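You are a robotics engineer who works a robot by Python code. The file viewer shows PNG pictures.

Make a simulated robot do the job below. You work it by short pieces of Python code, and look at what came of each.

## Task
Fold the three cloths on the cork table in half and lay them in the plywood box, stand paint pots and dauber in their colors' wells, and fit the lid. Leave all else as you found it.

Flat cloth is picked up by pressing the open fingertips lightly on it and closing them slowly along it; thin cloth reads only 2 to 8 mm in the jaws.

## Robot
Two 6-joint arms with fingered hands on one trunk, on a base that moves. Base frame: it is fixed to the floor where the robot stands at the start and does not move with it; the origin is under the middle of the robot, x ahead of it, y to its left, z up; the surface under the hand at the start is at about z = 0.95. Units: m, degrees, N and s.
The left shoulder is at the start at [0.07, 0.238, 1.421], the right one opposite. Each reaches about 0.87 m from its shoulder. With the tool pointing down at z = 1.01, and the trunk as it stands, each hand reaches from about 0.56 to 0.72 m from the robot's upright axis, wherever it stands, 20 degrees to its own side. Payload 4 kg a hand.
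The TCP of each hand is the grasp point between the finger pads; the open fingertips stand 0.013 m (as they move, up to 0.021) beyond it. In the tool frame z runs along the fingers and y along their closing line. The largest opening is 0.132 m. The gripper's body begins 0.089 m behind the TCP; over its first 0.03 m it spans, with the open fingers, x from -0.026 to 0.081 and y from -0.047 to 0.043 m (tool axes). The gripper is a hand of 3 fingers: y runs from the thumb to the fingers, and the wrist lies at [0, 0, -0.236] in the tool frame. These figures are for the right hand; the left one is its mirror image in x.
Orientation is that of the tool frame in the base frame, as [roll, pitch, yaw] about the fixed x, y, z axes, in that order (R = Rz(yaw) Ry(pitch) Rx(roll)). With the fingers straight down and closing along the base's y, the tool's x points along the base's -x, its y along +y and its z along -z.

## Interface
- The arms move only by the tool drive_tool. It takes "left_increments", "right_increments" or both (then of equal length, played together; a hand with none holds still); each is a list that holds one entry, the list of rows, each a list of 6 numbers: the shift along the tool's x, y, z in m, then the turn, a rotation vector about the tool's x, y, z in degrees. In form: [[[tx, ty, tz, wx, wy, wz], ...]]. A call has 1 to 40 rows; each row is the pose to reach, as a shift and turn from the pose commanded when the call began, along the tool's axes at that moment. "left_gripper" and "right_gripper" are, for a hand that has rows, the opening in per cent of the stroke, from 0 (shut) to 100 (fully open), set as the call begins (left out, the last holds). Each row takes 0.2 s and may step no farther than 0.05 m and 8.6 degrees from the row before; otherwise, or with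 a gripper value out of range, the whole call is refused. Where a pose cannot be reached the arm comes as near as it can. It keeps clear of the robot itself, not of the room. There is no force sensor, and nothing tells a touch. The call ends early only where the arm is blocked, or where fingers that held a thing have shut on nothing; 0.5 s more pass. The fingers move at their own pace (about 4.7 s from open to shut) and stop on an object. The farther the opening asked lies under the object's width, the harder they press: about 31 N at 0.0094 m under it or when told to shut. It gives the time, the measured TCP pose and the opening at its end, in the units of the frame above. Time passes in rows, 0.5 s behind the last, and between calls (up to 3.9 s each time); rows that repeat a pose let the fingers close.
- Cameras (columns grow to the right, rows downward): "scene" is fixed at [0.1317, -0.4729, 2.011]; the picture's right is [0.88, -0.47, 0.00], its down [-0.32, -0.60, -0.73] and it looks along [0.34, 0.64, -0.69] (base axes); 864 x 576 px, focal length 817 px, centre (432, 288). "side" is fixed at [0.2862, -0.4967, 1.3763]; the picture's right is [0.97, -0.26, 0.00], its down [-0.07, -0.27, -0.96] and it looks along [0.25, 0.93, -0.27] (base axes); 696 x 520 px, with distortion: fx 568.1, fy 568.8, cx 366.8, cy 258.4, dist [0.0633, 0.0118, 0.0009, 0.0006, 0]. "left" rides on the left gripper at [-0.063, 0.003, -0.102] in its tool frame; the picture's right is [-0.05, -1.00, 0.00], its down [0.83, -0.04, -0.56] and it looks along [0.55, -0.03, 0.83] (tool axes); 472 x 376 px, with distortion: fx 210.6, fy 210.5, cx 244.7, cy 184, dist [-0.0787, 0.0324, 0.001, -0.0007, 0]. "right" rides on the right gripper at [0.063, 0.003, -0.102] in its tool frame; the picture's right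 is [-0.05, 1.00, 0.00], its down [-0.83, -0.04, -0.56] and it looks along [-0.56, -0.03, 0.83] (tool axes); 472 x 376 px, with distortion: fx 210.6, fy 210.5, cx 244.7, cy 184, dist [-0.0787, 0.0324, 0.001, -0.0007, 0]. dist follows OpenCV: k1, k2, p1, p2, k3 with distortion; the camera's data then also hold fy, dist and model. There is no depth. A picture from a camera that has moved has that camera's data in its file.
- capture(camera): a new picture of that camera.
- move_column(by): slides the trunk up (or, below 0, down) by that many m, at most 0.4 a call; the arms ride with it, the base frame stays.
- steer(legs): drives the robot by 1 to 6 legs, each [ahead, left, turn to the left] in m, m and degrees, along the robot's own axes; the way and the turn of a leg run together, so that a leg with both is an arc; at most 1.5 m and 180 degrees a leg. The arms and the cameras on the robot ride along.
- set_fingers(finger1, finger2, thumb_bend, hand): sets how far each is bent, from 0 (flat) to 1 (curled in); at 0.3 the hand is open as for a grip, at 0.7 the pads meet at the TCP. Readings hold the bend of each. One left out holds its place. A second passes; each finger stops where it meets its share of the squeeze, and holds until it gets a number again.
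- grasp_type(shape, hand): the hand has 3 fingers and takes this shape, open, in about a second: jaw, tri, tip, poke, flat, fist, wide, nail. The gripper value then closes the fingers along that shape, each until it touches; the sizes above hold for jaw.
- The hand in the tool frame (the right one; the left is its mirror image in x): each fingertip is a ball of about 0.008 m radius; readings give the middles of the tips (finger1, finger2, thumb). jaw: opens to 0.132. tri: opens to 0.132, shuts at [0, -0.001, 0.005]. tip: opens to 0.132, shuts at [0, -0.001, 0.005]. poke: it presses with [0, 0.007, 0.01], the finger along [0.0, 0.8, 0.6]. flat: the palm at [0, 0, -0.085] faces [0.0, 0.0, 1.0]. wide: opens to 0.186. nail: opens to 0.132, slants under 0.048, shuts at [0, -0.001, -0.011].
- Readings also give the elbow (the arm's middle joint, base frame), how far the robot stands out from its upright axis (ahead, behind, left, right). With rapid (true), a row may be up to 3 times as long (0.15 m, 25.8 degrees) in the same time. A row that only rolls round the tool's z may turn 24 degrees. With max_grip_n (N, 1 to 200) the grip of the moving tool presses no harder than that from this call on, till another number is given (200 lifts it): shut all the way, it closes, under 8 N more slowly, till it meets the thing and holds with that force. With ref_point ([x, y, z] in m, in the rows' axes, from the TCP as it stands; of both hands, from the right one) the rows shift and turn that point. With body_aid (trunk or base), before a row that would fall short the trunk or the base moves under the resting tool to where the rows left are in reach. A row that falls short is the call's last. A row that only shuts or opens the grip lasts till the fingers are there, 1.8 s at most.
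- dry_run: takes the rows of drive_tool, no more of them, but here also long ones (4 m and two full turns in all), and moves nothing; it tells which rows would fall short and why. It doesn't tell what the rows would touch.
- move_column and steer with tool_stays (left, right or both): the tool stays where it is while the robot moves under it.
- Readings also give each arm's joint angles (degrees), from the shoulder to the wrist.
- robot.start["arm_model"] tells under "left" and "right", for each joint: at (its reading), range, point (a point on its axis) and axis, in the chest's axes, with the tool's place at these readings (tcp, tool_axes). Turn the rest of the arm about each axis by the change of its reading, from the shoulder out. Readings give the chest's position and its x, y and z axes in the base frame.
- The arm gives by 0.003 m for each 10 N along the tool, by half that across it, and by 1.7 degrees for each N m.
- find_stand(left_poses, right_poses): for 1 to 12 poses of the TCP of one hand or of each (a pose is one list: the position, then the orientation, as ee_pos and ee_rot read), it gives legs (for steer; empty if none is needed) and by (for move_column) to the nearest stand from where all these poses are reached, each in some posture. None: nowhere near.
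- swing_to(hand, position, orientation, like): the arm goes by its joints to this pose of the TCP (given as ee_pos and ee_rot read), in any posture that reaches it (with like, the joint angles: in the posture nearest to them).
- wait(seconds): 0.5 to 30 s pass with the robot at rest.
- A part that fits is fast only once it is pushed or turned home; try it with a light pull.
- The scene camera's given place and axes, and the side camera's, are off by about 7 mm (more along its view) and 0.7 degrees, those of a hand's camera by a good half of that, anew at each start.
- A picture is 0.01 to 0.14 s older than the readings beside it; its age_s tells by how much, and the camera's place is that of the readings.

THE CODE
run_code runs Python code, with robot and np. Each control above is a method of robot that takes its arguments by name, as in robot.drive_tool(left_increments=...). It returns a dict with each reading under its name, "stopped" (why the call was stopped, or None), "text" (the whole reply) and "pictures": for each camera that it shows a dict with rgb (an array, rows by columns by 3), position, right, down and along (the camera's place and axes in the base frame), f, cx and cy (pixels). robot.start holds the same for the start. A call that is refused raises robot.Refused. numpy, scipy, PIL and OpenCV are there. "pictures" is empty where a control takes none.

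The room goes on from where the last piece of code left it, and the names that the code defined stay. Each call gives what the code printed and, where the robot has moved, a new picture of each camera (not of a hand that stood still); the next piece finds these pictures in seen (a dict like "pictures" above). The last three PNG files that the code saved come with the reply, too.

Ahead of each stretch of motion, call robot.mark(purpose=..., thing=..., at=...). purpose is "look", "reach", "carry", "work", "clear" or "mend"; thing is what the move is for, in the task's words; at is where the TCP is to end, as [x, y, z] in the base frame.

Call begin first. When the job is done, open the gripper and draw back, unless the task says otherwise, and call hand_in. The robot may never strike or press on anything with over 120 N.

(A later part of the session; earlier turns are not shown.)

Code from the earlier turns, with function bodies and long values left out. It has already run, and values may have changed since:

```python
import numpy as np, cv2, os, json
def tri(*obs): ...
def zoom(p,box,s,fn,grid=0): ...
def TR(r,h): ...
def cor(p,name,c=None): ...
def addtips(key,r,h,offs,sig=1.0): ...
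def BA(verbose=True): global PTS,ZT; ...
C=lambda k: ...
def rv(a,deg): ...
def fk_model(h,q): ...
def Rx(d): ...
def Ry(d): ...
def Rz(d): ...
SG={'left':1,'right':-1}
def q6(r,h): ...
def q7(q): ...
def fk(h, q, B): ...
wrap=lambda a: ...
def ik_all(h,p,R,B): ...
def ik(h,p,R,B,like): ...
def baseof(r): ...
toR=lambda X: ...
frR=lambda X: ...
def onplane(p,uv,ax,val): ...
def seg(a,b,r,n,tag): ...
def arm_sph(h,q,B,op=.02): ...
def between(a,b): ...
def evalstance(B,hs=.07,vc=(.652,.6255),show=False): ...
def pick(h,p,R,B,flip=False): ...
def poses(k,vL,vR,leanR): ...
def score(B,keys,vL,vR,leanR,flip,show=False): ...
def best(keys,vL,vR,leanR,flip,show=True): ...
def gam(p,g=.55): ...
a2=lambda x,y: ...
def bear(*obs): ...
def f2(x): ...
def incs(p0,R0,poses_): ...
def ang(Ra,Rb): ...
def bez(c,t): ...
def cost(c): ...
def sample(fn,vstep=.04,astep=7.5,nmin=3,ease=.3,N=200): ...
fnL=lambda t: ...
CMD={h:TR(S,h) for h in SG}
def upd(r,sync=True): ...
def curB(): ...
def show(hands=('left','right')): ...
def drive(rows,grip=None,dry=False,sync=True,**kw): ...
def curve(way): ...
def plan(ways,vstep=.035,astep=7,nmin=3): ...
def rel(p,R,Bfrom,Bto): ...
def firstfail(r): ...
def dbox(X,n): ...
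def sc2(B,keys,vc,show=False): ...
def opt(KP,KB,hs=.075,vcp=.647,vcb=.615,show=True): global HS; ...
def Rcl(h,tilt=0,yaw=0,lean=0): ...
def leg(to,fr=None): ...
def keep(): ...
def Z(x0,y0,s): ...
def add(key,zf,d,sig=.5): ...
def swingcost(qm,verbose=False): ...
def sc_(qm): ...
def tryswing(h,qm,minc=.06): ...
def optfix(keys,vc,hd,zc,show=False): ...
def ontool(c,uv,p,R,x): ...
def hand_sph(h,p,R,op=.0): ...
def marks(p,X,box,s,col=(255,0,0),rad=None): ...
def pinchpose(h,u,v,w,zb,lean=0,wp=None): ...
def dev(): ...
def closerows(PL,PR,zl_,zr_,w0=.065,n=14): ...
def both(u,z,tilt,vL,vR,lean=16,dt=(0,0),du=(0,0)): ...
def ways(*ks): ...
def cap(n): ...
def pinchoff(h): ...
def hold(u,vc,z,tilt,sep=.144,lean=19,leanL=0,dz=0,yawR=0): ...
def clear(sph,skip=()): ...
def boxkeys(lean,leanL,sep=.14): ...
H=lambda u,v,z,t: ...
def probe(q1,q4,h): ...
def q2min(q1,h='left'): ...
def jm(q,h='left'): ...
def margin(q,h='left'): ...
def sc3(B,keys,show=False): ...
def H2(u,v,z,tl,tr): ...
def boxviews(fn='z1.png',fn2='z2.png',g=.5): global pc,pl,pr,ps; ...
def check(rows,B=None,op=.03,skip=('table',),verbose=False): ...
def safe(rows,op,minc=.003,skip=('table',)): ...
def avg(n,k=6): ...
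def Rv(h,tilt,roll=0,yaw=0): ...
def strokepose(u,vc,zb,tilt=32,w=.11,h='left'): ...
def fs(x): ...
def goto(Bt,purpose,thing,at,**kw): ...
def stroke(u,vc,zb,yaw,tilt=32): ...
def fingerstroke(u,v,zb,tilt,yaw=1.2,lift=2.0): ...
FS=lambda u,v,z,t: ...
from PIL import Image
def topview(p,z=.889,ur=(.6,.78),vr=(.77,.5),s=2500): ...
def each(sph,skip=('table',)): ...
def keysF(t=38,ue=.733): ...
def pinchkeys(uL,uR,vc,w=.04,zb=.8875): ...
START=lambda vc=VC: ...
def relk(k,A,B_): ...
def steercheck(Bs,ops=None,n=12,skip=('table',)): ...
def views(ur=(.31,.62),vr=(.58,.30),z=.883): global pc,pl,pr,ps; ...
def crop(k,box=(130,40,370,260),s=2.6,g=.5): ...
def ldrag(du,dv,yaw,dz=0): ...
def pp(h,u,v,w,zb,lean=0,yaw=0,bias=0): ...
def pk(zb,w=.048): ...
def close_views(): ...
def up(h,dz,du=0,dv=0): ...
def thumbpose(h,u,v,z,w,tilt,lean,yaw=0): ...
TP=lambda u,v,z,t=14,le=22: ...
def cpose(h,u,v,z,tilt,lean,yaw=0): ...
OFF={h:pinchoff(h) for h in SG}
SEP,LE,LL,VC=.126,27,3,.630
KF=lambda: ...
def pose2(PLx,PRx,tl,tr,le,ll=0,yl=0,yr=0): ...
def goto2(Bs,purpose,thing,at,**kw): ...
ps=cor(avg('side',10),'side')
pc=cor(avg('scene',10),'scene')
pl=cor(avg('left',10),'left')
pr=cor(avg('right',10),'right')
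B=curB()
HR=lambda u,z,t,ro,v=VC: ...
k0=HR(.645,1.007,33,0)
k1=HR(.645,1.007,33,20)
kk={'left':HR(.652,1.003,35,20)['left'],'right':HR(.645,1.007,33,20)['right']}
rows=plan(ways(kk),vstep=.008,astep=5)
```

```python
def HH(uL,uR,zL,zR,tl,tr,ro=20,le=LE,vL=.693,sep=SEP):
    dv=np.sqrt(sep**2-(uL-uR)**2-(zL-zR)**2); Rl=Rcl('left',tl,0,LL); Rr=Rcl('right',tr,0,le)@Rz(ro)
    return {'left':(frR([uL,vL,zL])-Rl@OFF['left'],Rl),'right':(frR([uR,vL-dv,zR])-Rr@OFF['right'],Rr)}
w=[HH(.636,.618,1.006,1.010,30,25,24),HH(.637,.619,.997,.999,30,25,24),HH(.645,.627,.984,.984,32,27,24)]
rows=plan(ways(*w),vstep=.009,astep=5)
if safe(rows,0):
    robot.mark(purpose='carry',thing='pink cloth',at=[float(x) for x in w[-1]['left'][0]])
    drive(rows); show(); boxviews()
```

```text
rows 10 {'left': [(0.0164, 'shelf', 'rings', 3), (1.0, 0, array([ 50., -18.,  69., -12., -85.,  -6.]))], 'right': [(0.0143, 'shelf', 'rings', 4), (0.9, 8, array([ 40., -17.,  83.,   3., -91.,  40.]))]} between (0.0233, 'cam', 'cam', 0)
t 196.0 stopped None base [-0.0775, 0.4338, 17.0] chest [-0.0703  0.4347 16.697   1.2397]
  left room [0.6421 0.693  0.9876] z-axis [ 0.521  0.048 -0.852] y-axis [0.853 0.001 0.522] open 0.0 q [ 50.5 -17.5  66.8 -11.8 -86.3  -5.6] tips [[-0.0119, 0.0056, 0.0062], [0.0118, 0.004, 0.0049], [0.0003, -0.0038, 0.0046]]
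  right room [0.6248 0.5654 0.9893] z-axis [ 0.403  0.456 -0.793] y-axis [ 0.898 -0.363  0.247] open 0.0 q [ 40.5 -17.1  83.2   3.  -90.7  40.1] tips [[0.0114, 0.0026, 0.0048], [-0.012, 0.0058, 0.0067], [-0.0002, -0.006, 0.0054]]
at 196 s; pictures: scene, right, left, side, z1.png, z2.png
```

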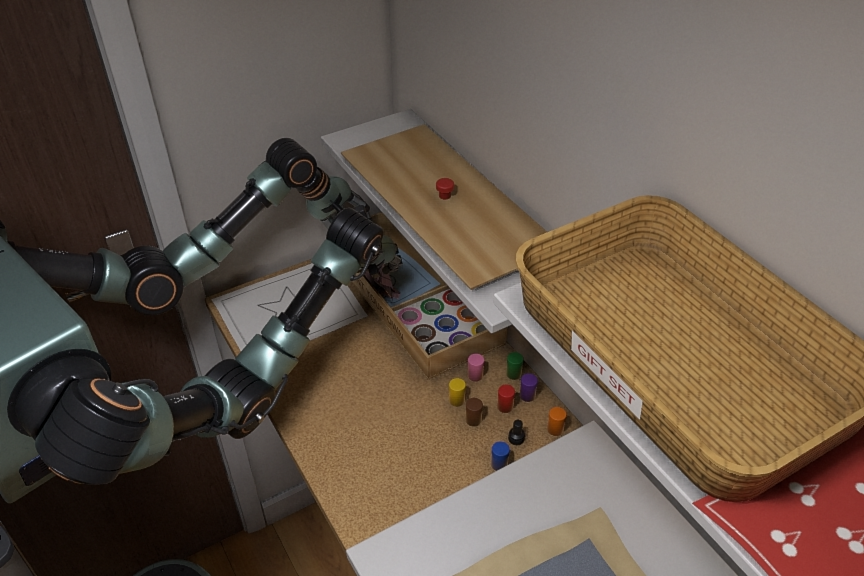

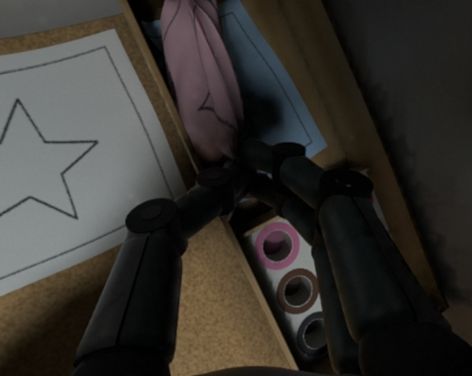

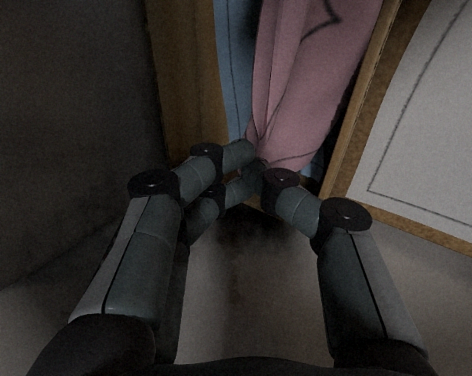

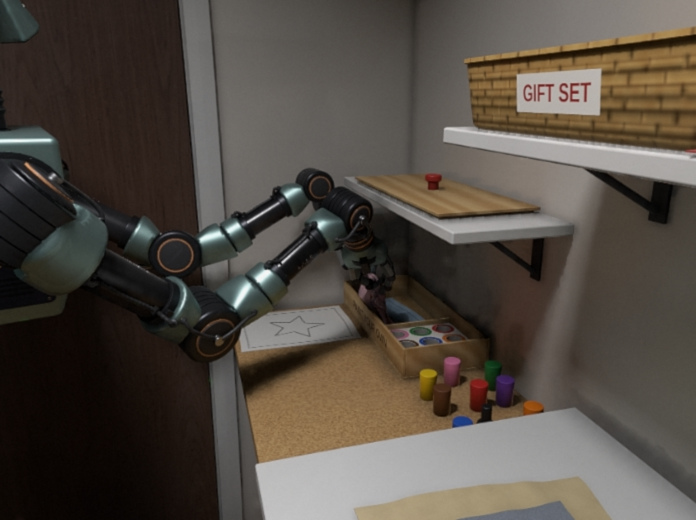

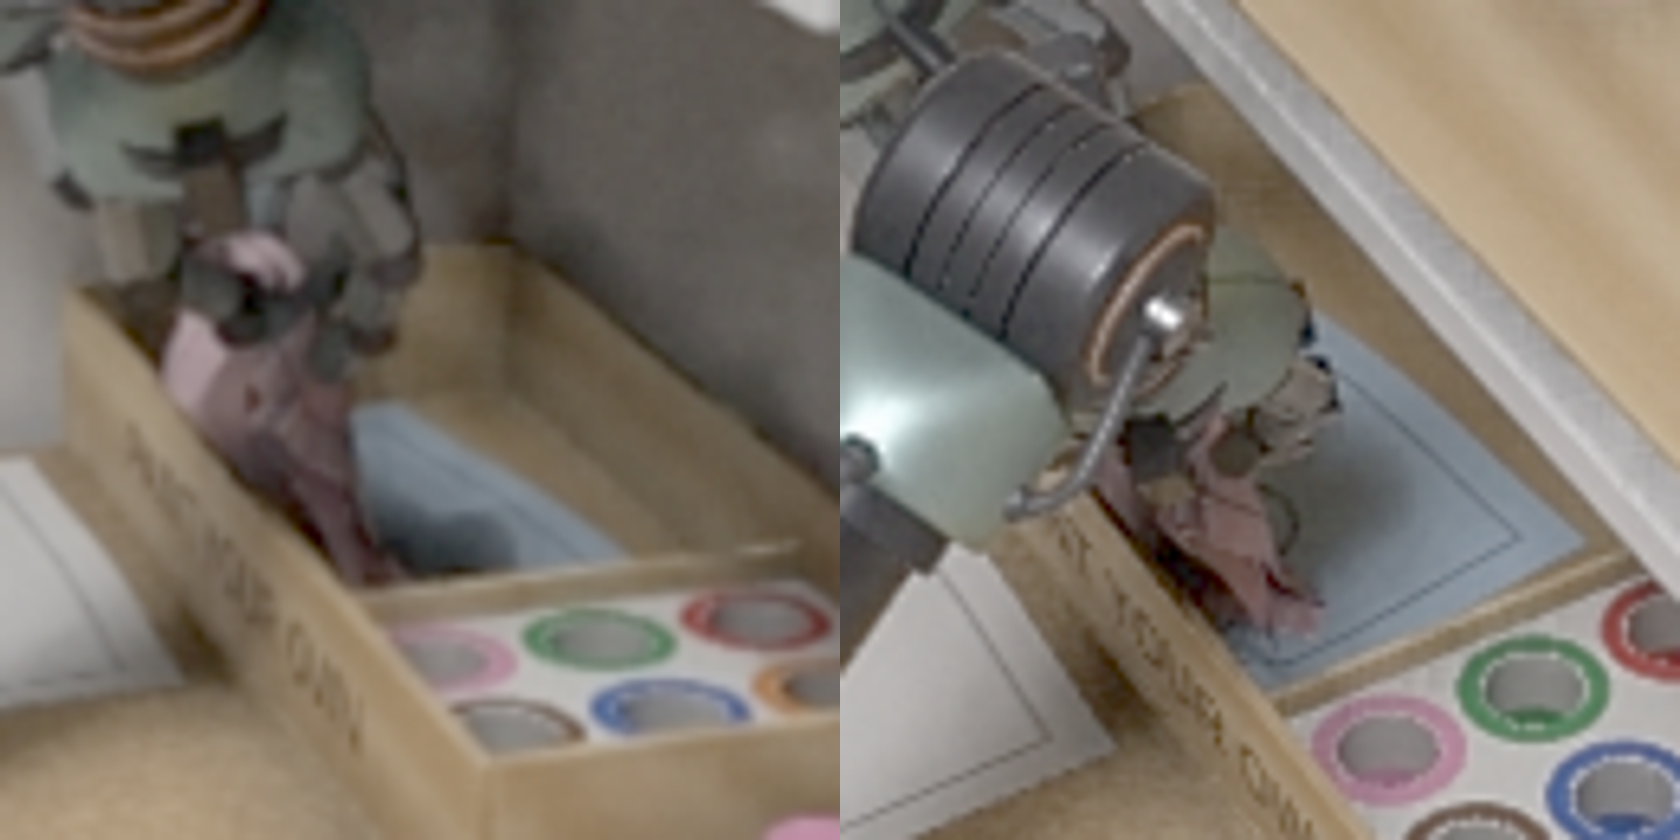

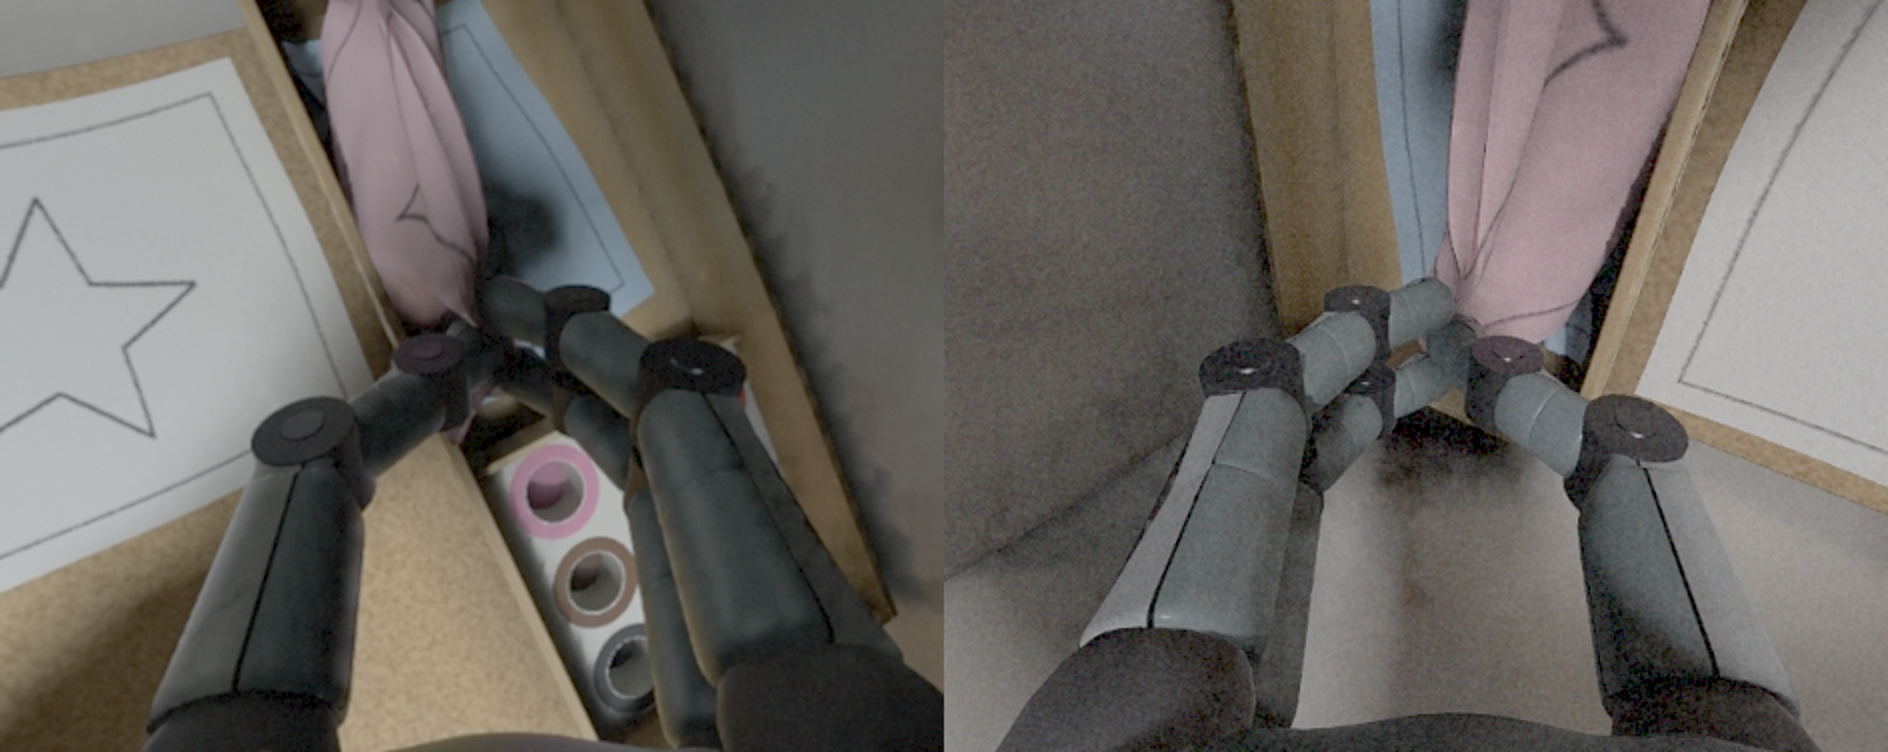

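```python
w=[HH(.668,.660,.987,.992,38,37,20),HH(.695,.695,.969,.977,43,43,16),HH(.716,.720,.942,.952,42,42,14),HH(.726,.731,.914,.917,38,36,14)]
rows=plan(ways(*w),vstep=.016,astep=5)
if safe(rows,0):
    robot.mark(purpose='carry',thing='pink cloth',at=[float(x) for x in w[-1]['left'][0]])
    drive(rows); show(); dev(); boxviews()
```

```text
rows 13 {'left': [(0.0131, 'handle', 'elbow', 5), (1.3, 3, array([ 49., -18.,  66., -12., -78.,  -5.]))], 'right': [(0.016, 'shelf', 'wrist', 0), (0.6, 2, array([ 39., -17.,  84.,   1., -85.,  35.]))]} between (0.021, 'cam', 'cam', 12)
t 203.7 stopped None base [-0.0775, 0.4338, 17.0] chest [-0.0699  0.4348 16.697   1.2396]
  left room [0.7235 0.6923 0.9178] z-axis [ 0.621  0.057 -0.782] y-axis [ 0.783 -0.001  0.622] open 0.0 q [ 64.7 -14.9  24.7  -9.9 -51.4   1.5] tips [[-0.0119, 0.0056, 0.0062], [0.0118, 0.004, 0.0049], [0.0003, -0.0038, 0.0046]]
  right room [0.7286 0.564  0.9211] z-axis [ 0.526  0.453 -0.72 ] y-axis [ 0.848 -0.22   0.482] open 0.0 q [ 49.3 -10.2  52.5   9.1 -60.7  23.3] tips [[0.0114, 0.0026, 0.0048], [-0.012, 0.0058, 0.0067], [-0.0002, -0.006, 0.0054]]
   left meas-cmd mm [0. 0. 0.] deg [0. 0. 0.] tips [[0.7322, 0.6808, 0.9159], [0.7293, 0.7044, 0.917], [0.7234, 0.6929, 0.9119]]
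   right meas-cmd mm [0. 0. 0.] deg [0. 0. 0.] tips [[0.7326, 0.5754, 0.9246], [0.7377, 0.5554, 0.9131], [0.7263, 0.5676, 0.9142]]
at 204 s; pictures: scene, right, left, side, z1.png, z2.png
```

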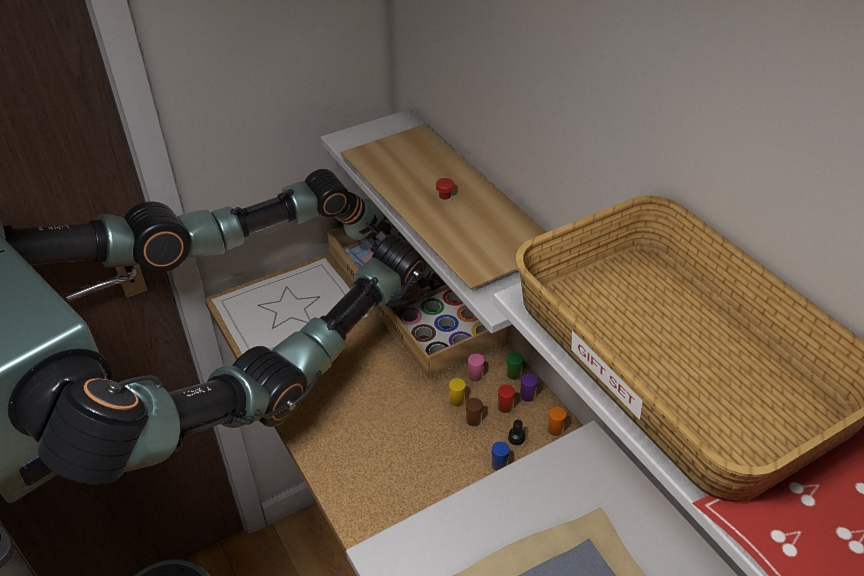

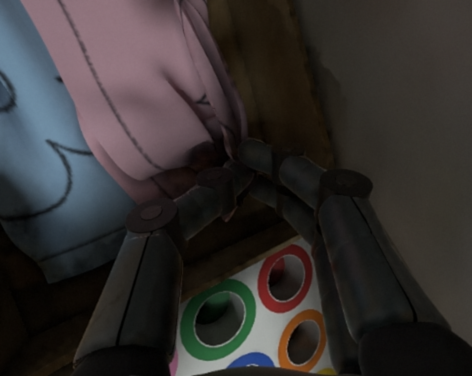

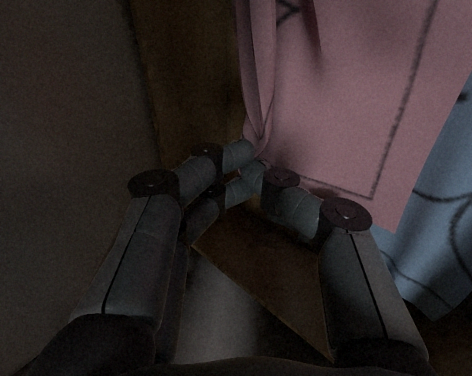

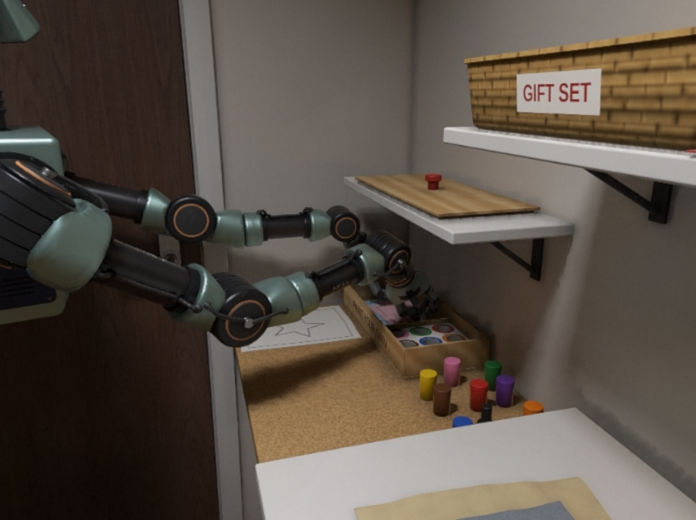

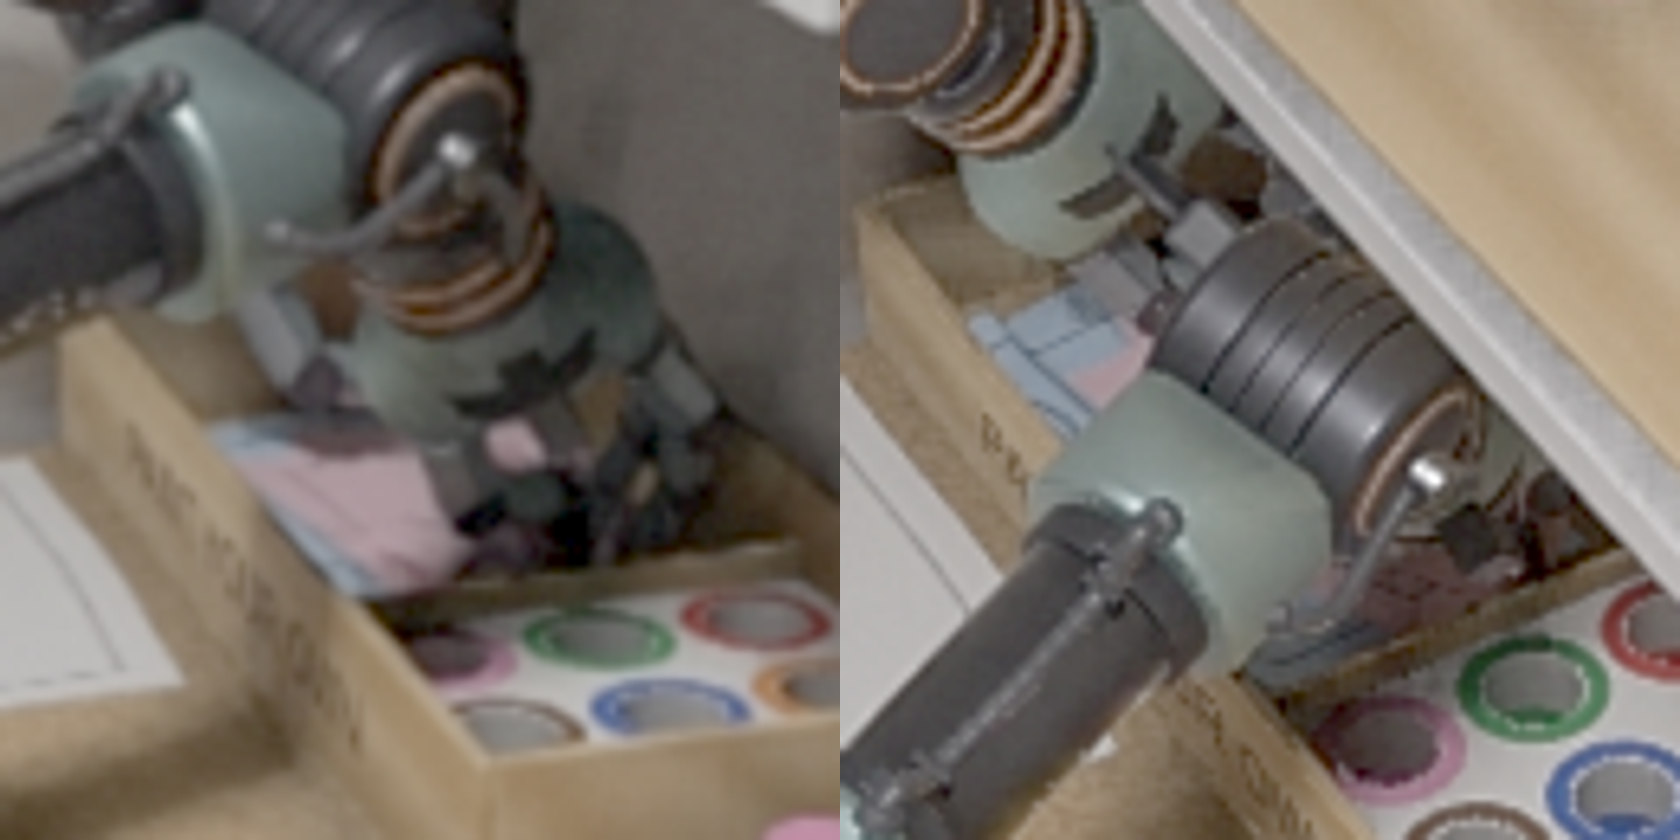

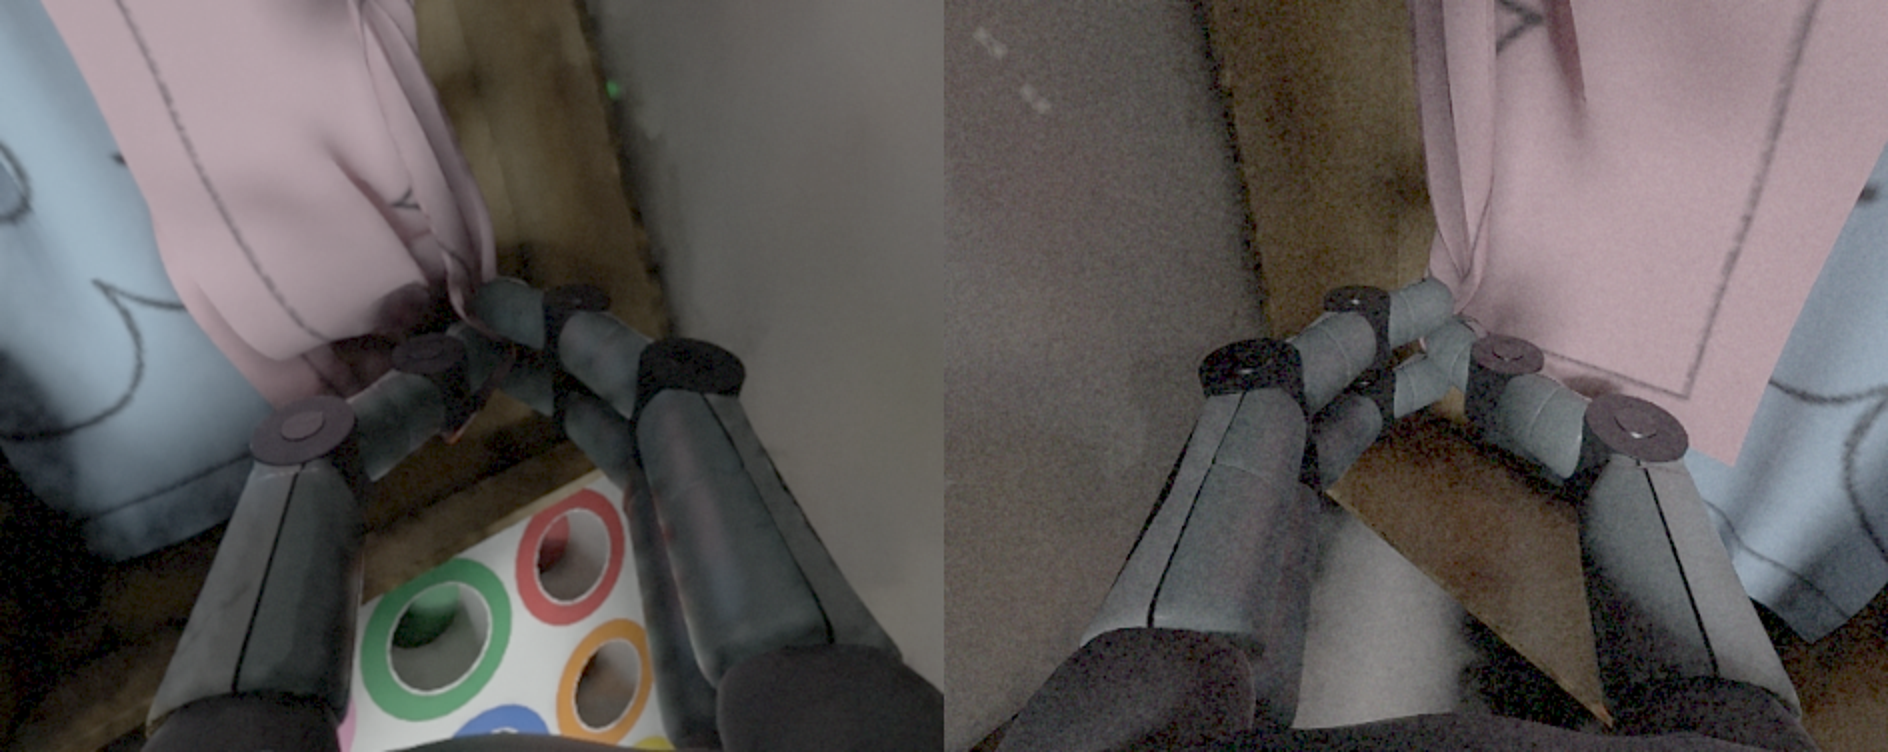

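```python
a=[HH(.728,.732,.916,.919,39,37,14),HH(.731,.734,.918,.921,40,38,14),HH(.734,.736,.920,.923,41.5,39,14),HH(.737,.738,.922,.925,43,40,14),HH(.739,.739,.925,.928,44,41,14),HH(.740,.739,.932,.935,45,42,13)]
CM=dict(CMD); CMD.update(a[-1])
r2=plan(ways(HH(.732,.732,.955,.957,47,46,8),HH(.712,.712,.975,.975,47,47,0)),vstep=.016,astep=5); CMD.update(CM)
rows={h:[k[h] for k in a]+r2[h] for h in SG}
if safe(rows,.024,minc=.001):
    robot.mark(purpose='clear',thing='pink cloth',at=[float(x) for x in rows['left'][-1][0]])
    drive(rows,grip={'left':.024,'right':.024}); show(); keep(); boxviews()
```

```text
rows 12 {'left': [(0.0061, 'bback', 'tip', 5), (2.4, 11, array([ 50., -17.,  57., -10., -61.,  -4.]))], 'right': [(0.0039, 'bback', 'tip', 4), (3.9, 11, array([ 40., -14.,  73.,   3., -63.,   6.]))]} between (0.0141, 'cam', 'cam', 11)
t 210.9 stopped None base [-0.0775, 0.4338, 17.0] chest [-0.0702  0.4347 16.697   1.2397]
  left room [0.7063 0.6936 0.9778] z-axis [ 0.729  0.047 -0.683] y-axis [ 0.684 -0.002  0.73 ] open 0.0252 q [ 50.3 -16.3  57.9  -9.7 -62.   -4.2] tips [[-0.0114, 0.0213, 0.005], [0.0121, 0.0205, 0.0052], [-0.0002, -0.0214, 0.0039]]
  right room [0.7083 0.564  0.9794] z-axis [ 0.648  0.454 -0.611] y-axis [0.685 0.003 0.729] open 0.0242 q [ 40.6 -14.   73.2   2.7 -63.6   6.3] tips [[0.012, 0.0196, 0.0049], [-0.012, 0.0207, 0.0047], [0.0006, -0.0213, 0.0037]]
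kept 30 ['scene', 'right', 'left', 'side']
at 211 s; pictures: scene, right, left, side, z1.png, z2.png
```

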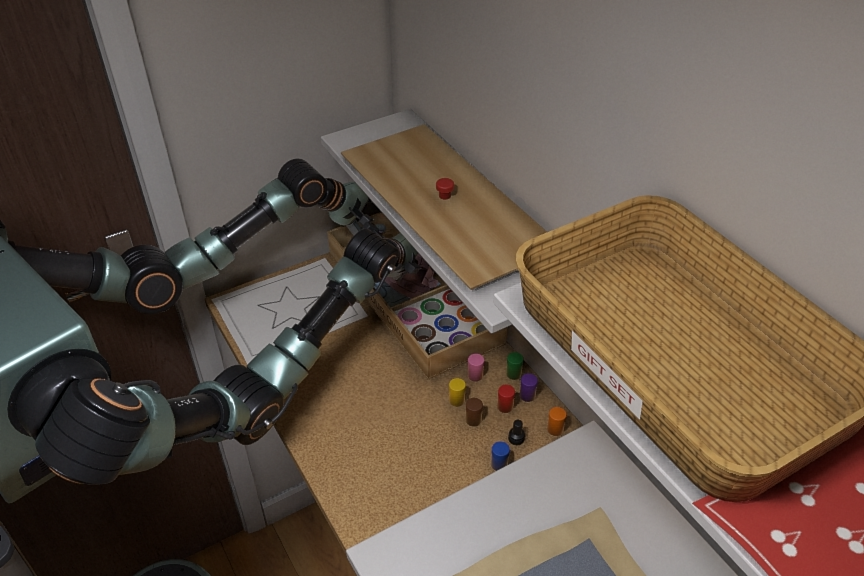

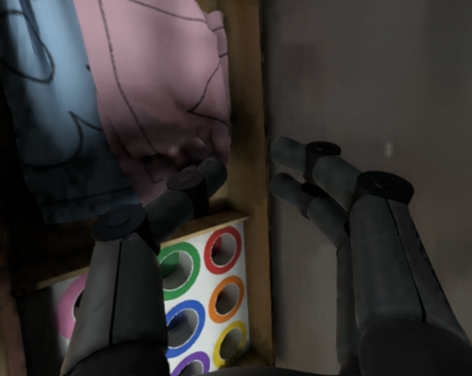

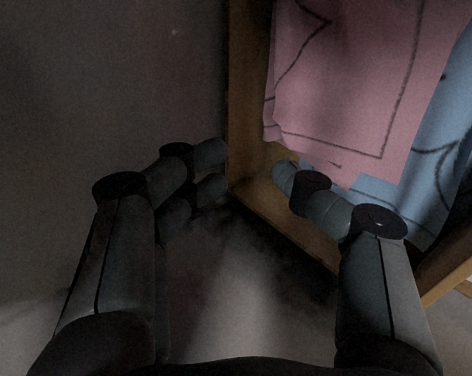

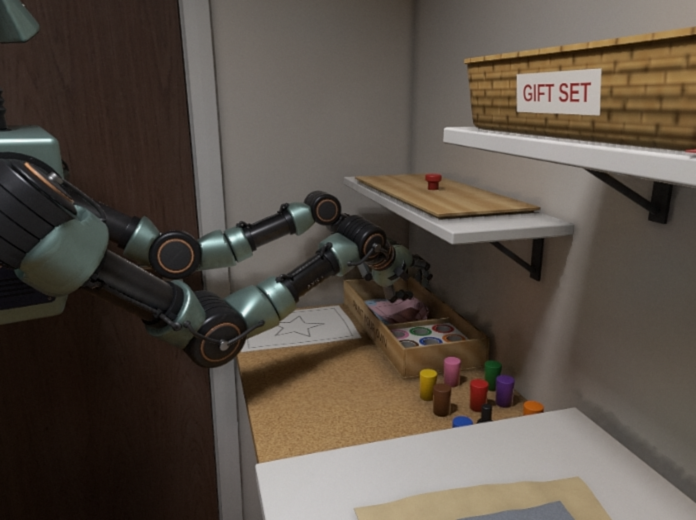

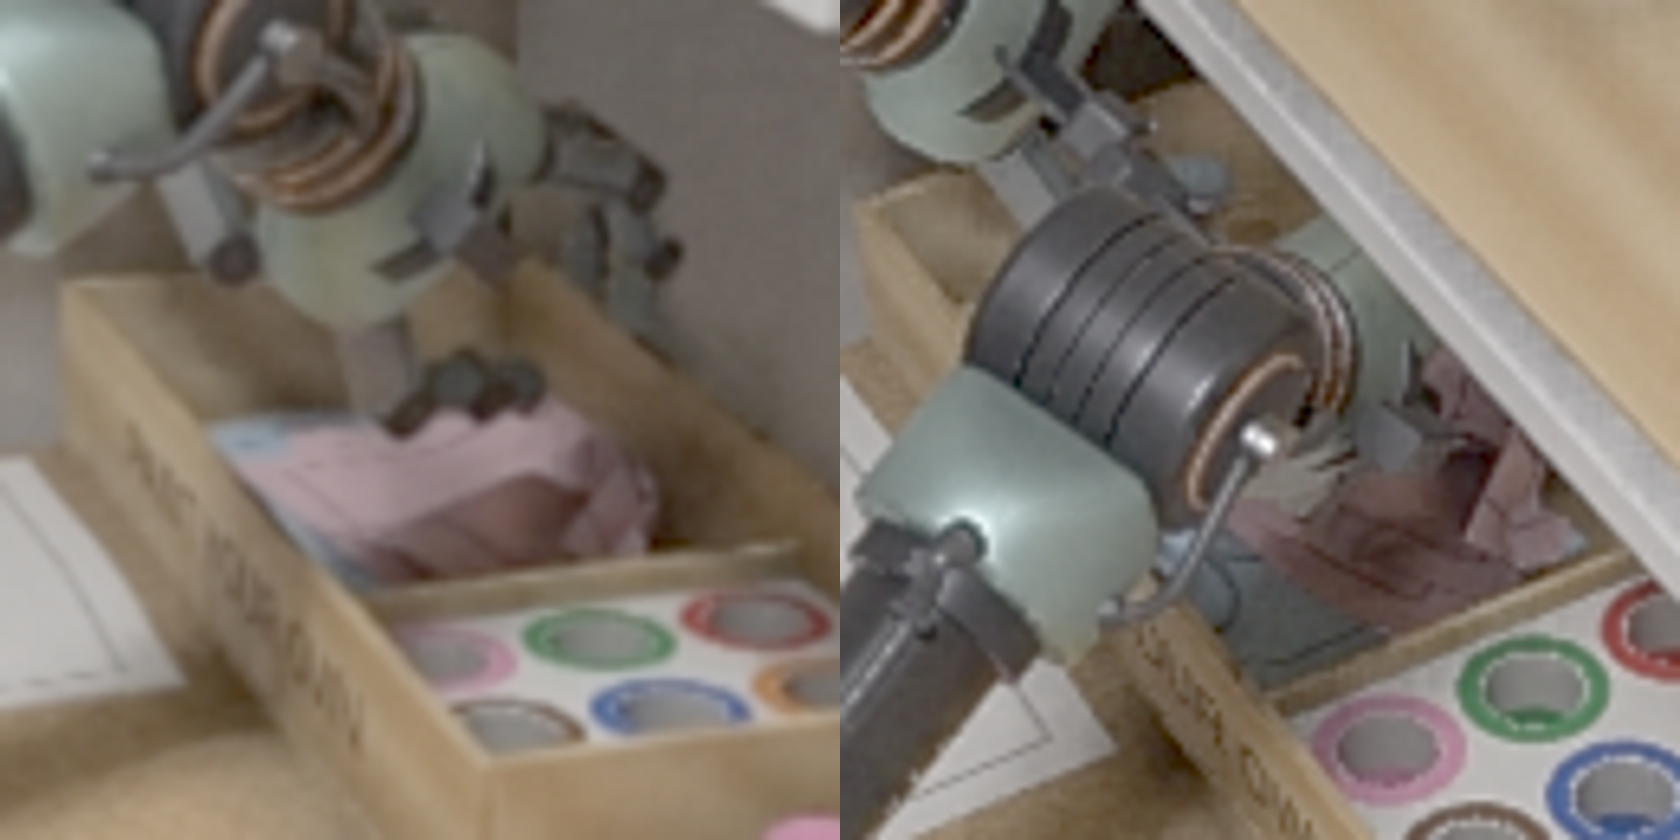

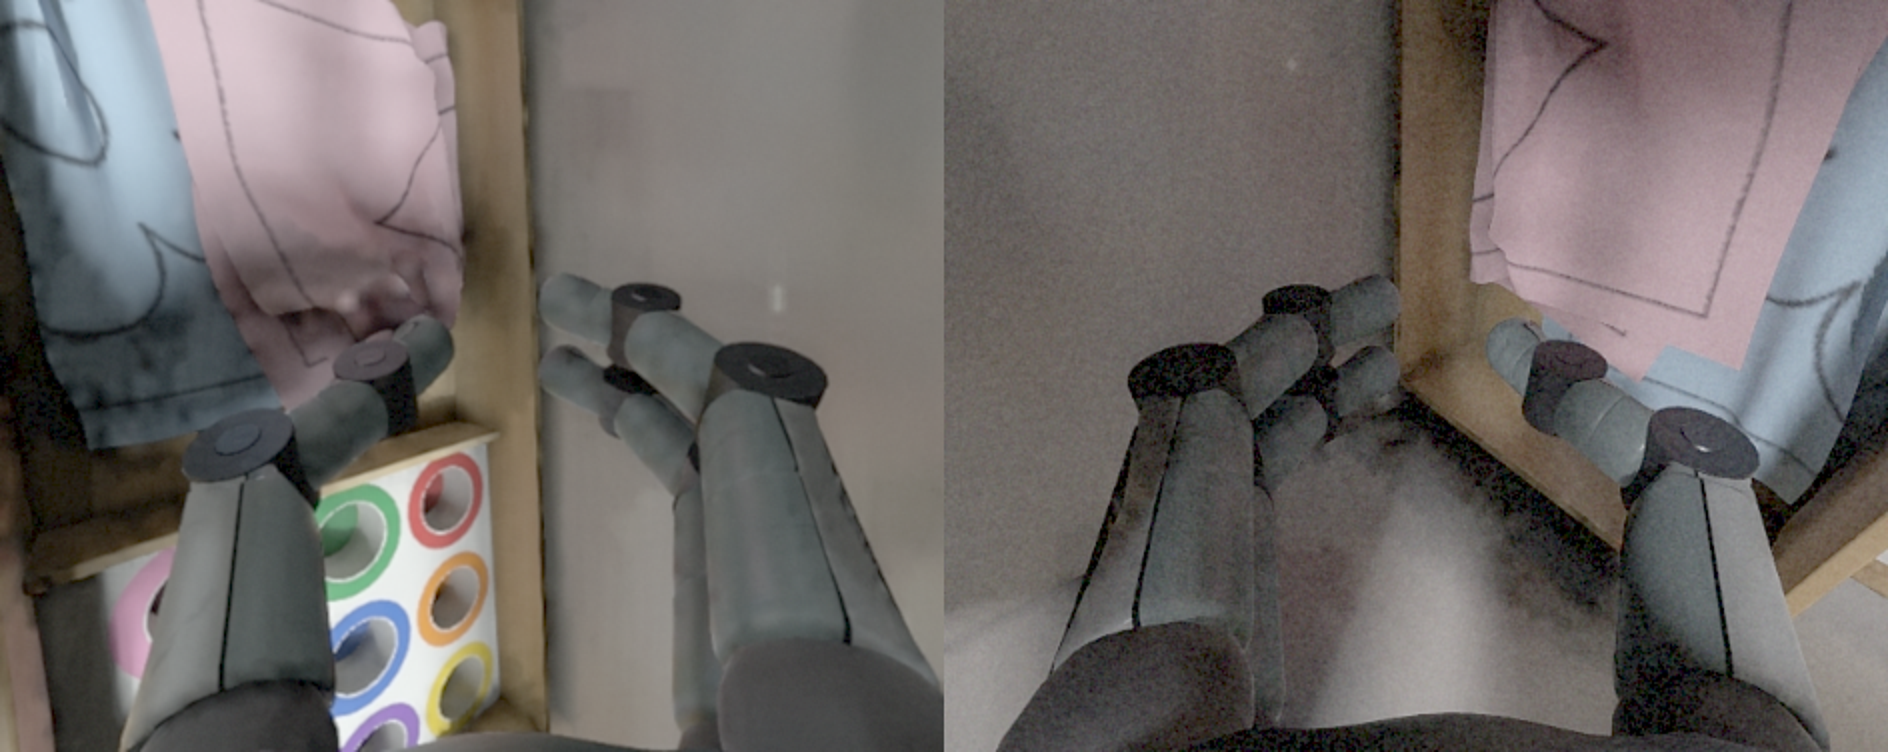

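```python
ps=cor(avg('side',10),'side'); pc=cor(avg('scene',10),'scene'); pl=cor(avg('left',10),'left'); pr=cor(avg('right',10),'right')
Image.fromarray(np.vstack([topview(gam(pl,.45),z=.897,s=4000,ur=(.62,.78)),topview(gam(pr,.45),z=.897,s=4000,ur=(.62,.78))])).save('z1.png')
zoom(gam(ps,.45),(360,285,440,330),16,'z2.png',5)
zoom(gam(pr,.45),(70,0,260,230),5,'z3.png',10)
```

```text
at 211 s; pictures: z1.png, z2.png, z3.png
```

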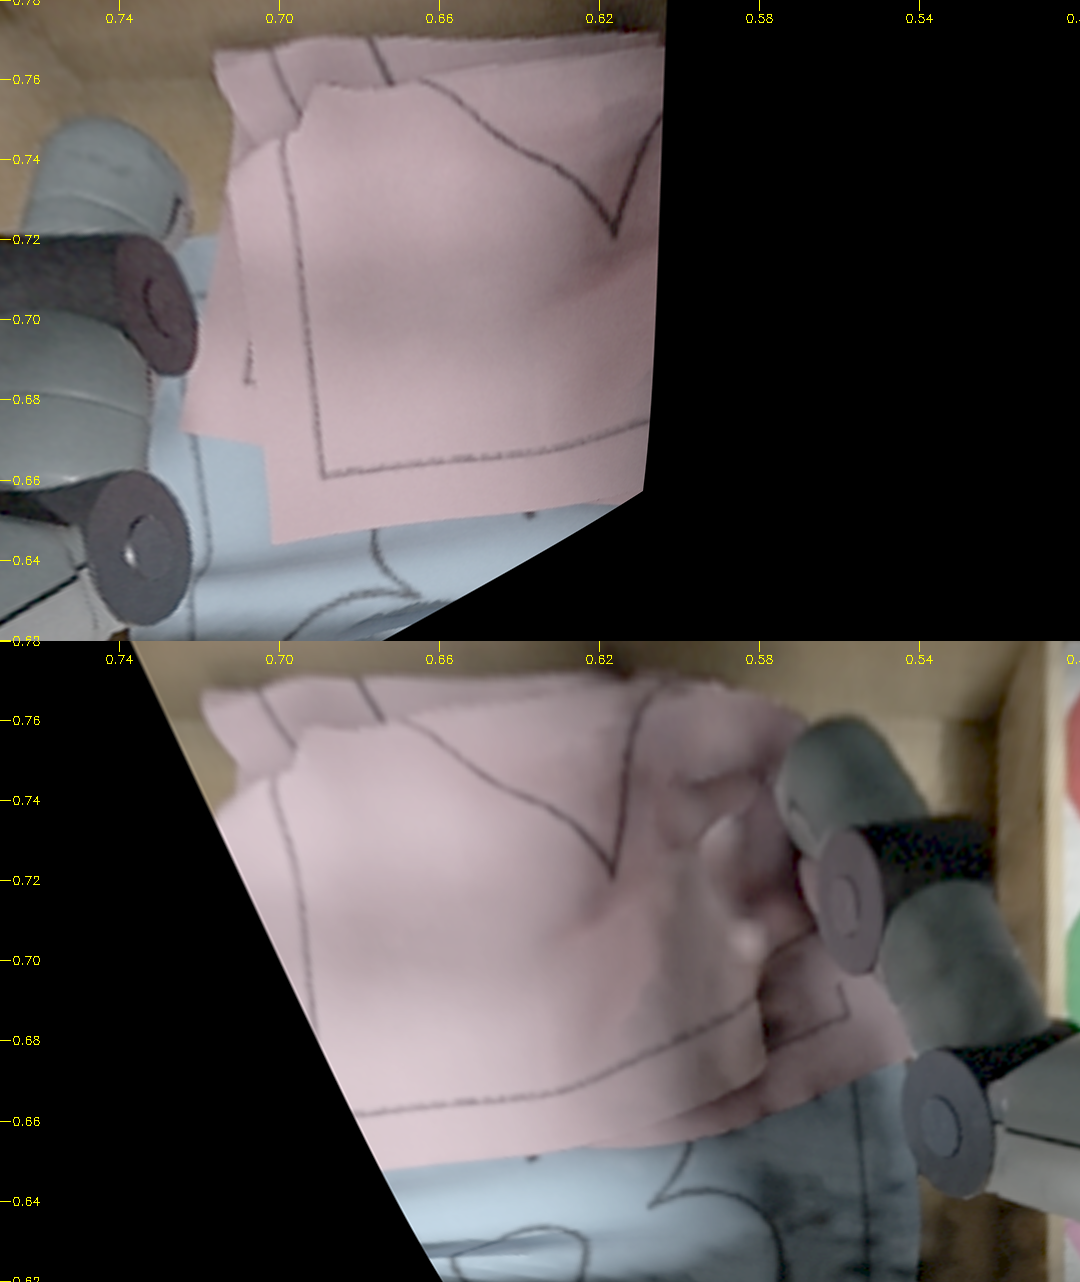

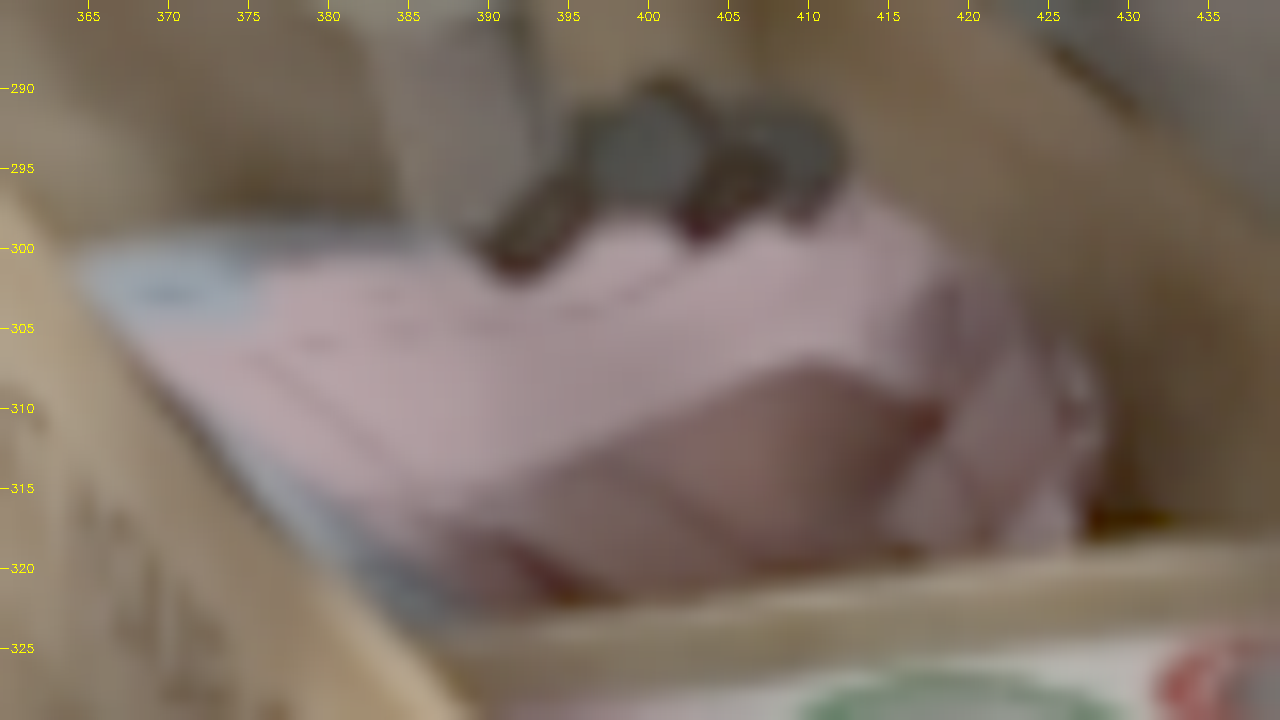

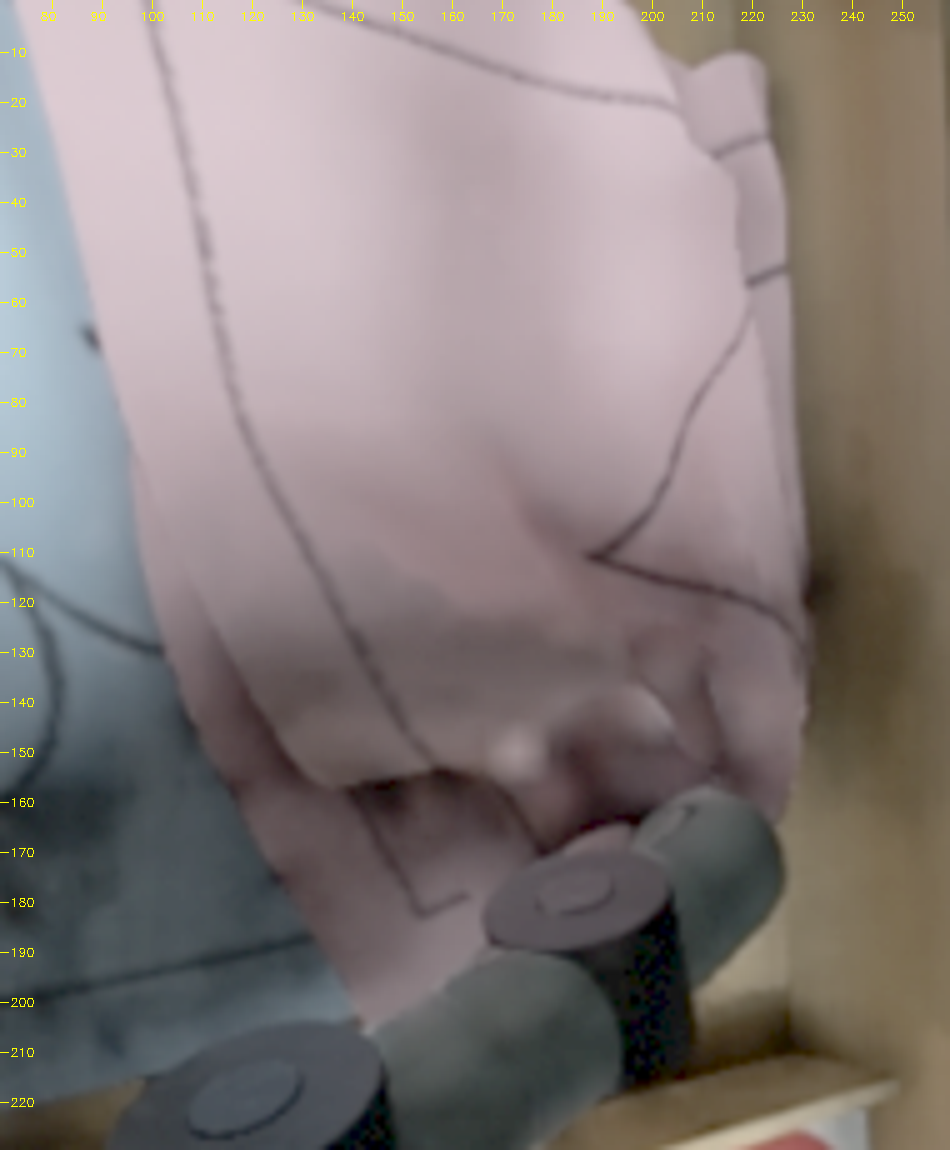

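```python
keepP=dict(pl=pl,pr=pr,ps=ps,pc=pc)
print(toR(pl['position']),toR(pr['position']))
zoom(gam(pl,.45),(250,0,440,210),5,'z1.png',10)
zoom(gam(pc,.45),(385,245,450,305),16,'z2.png',5)
```

```text
[0.6362 0.6268 1.0496] [0.6228 0.5733 1.063 ]
at 211 s; pictures: z1.png, z2.png
```

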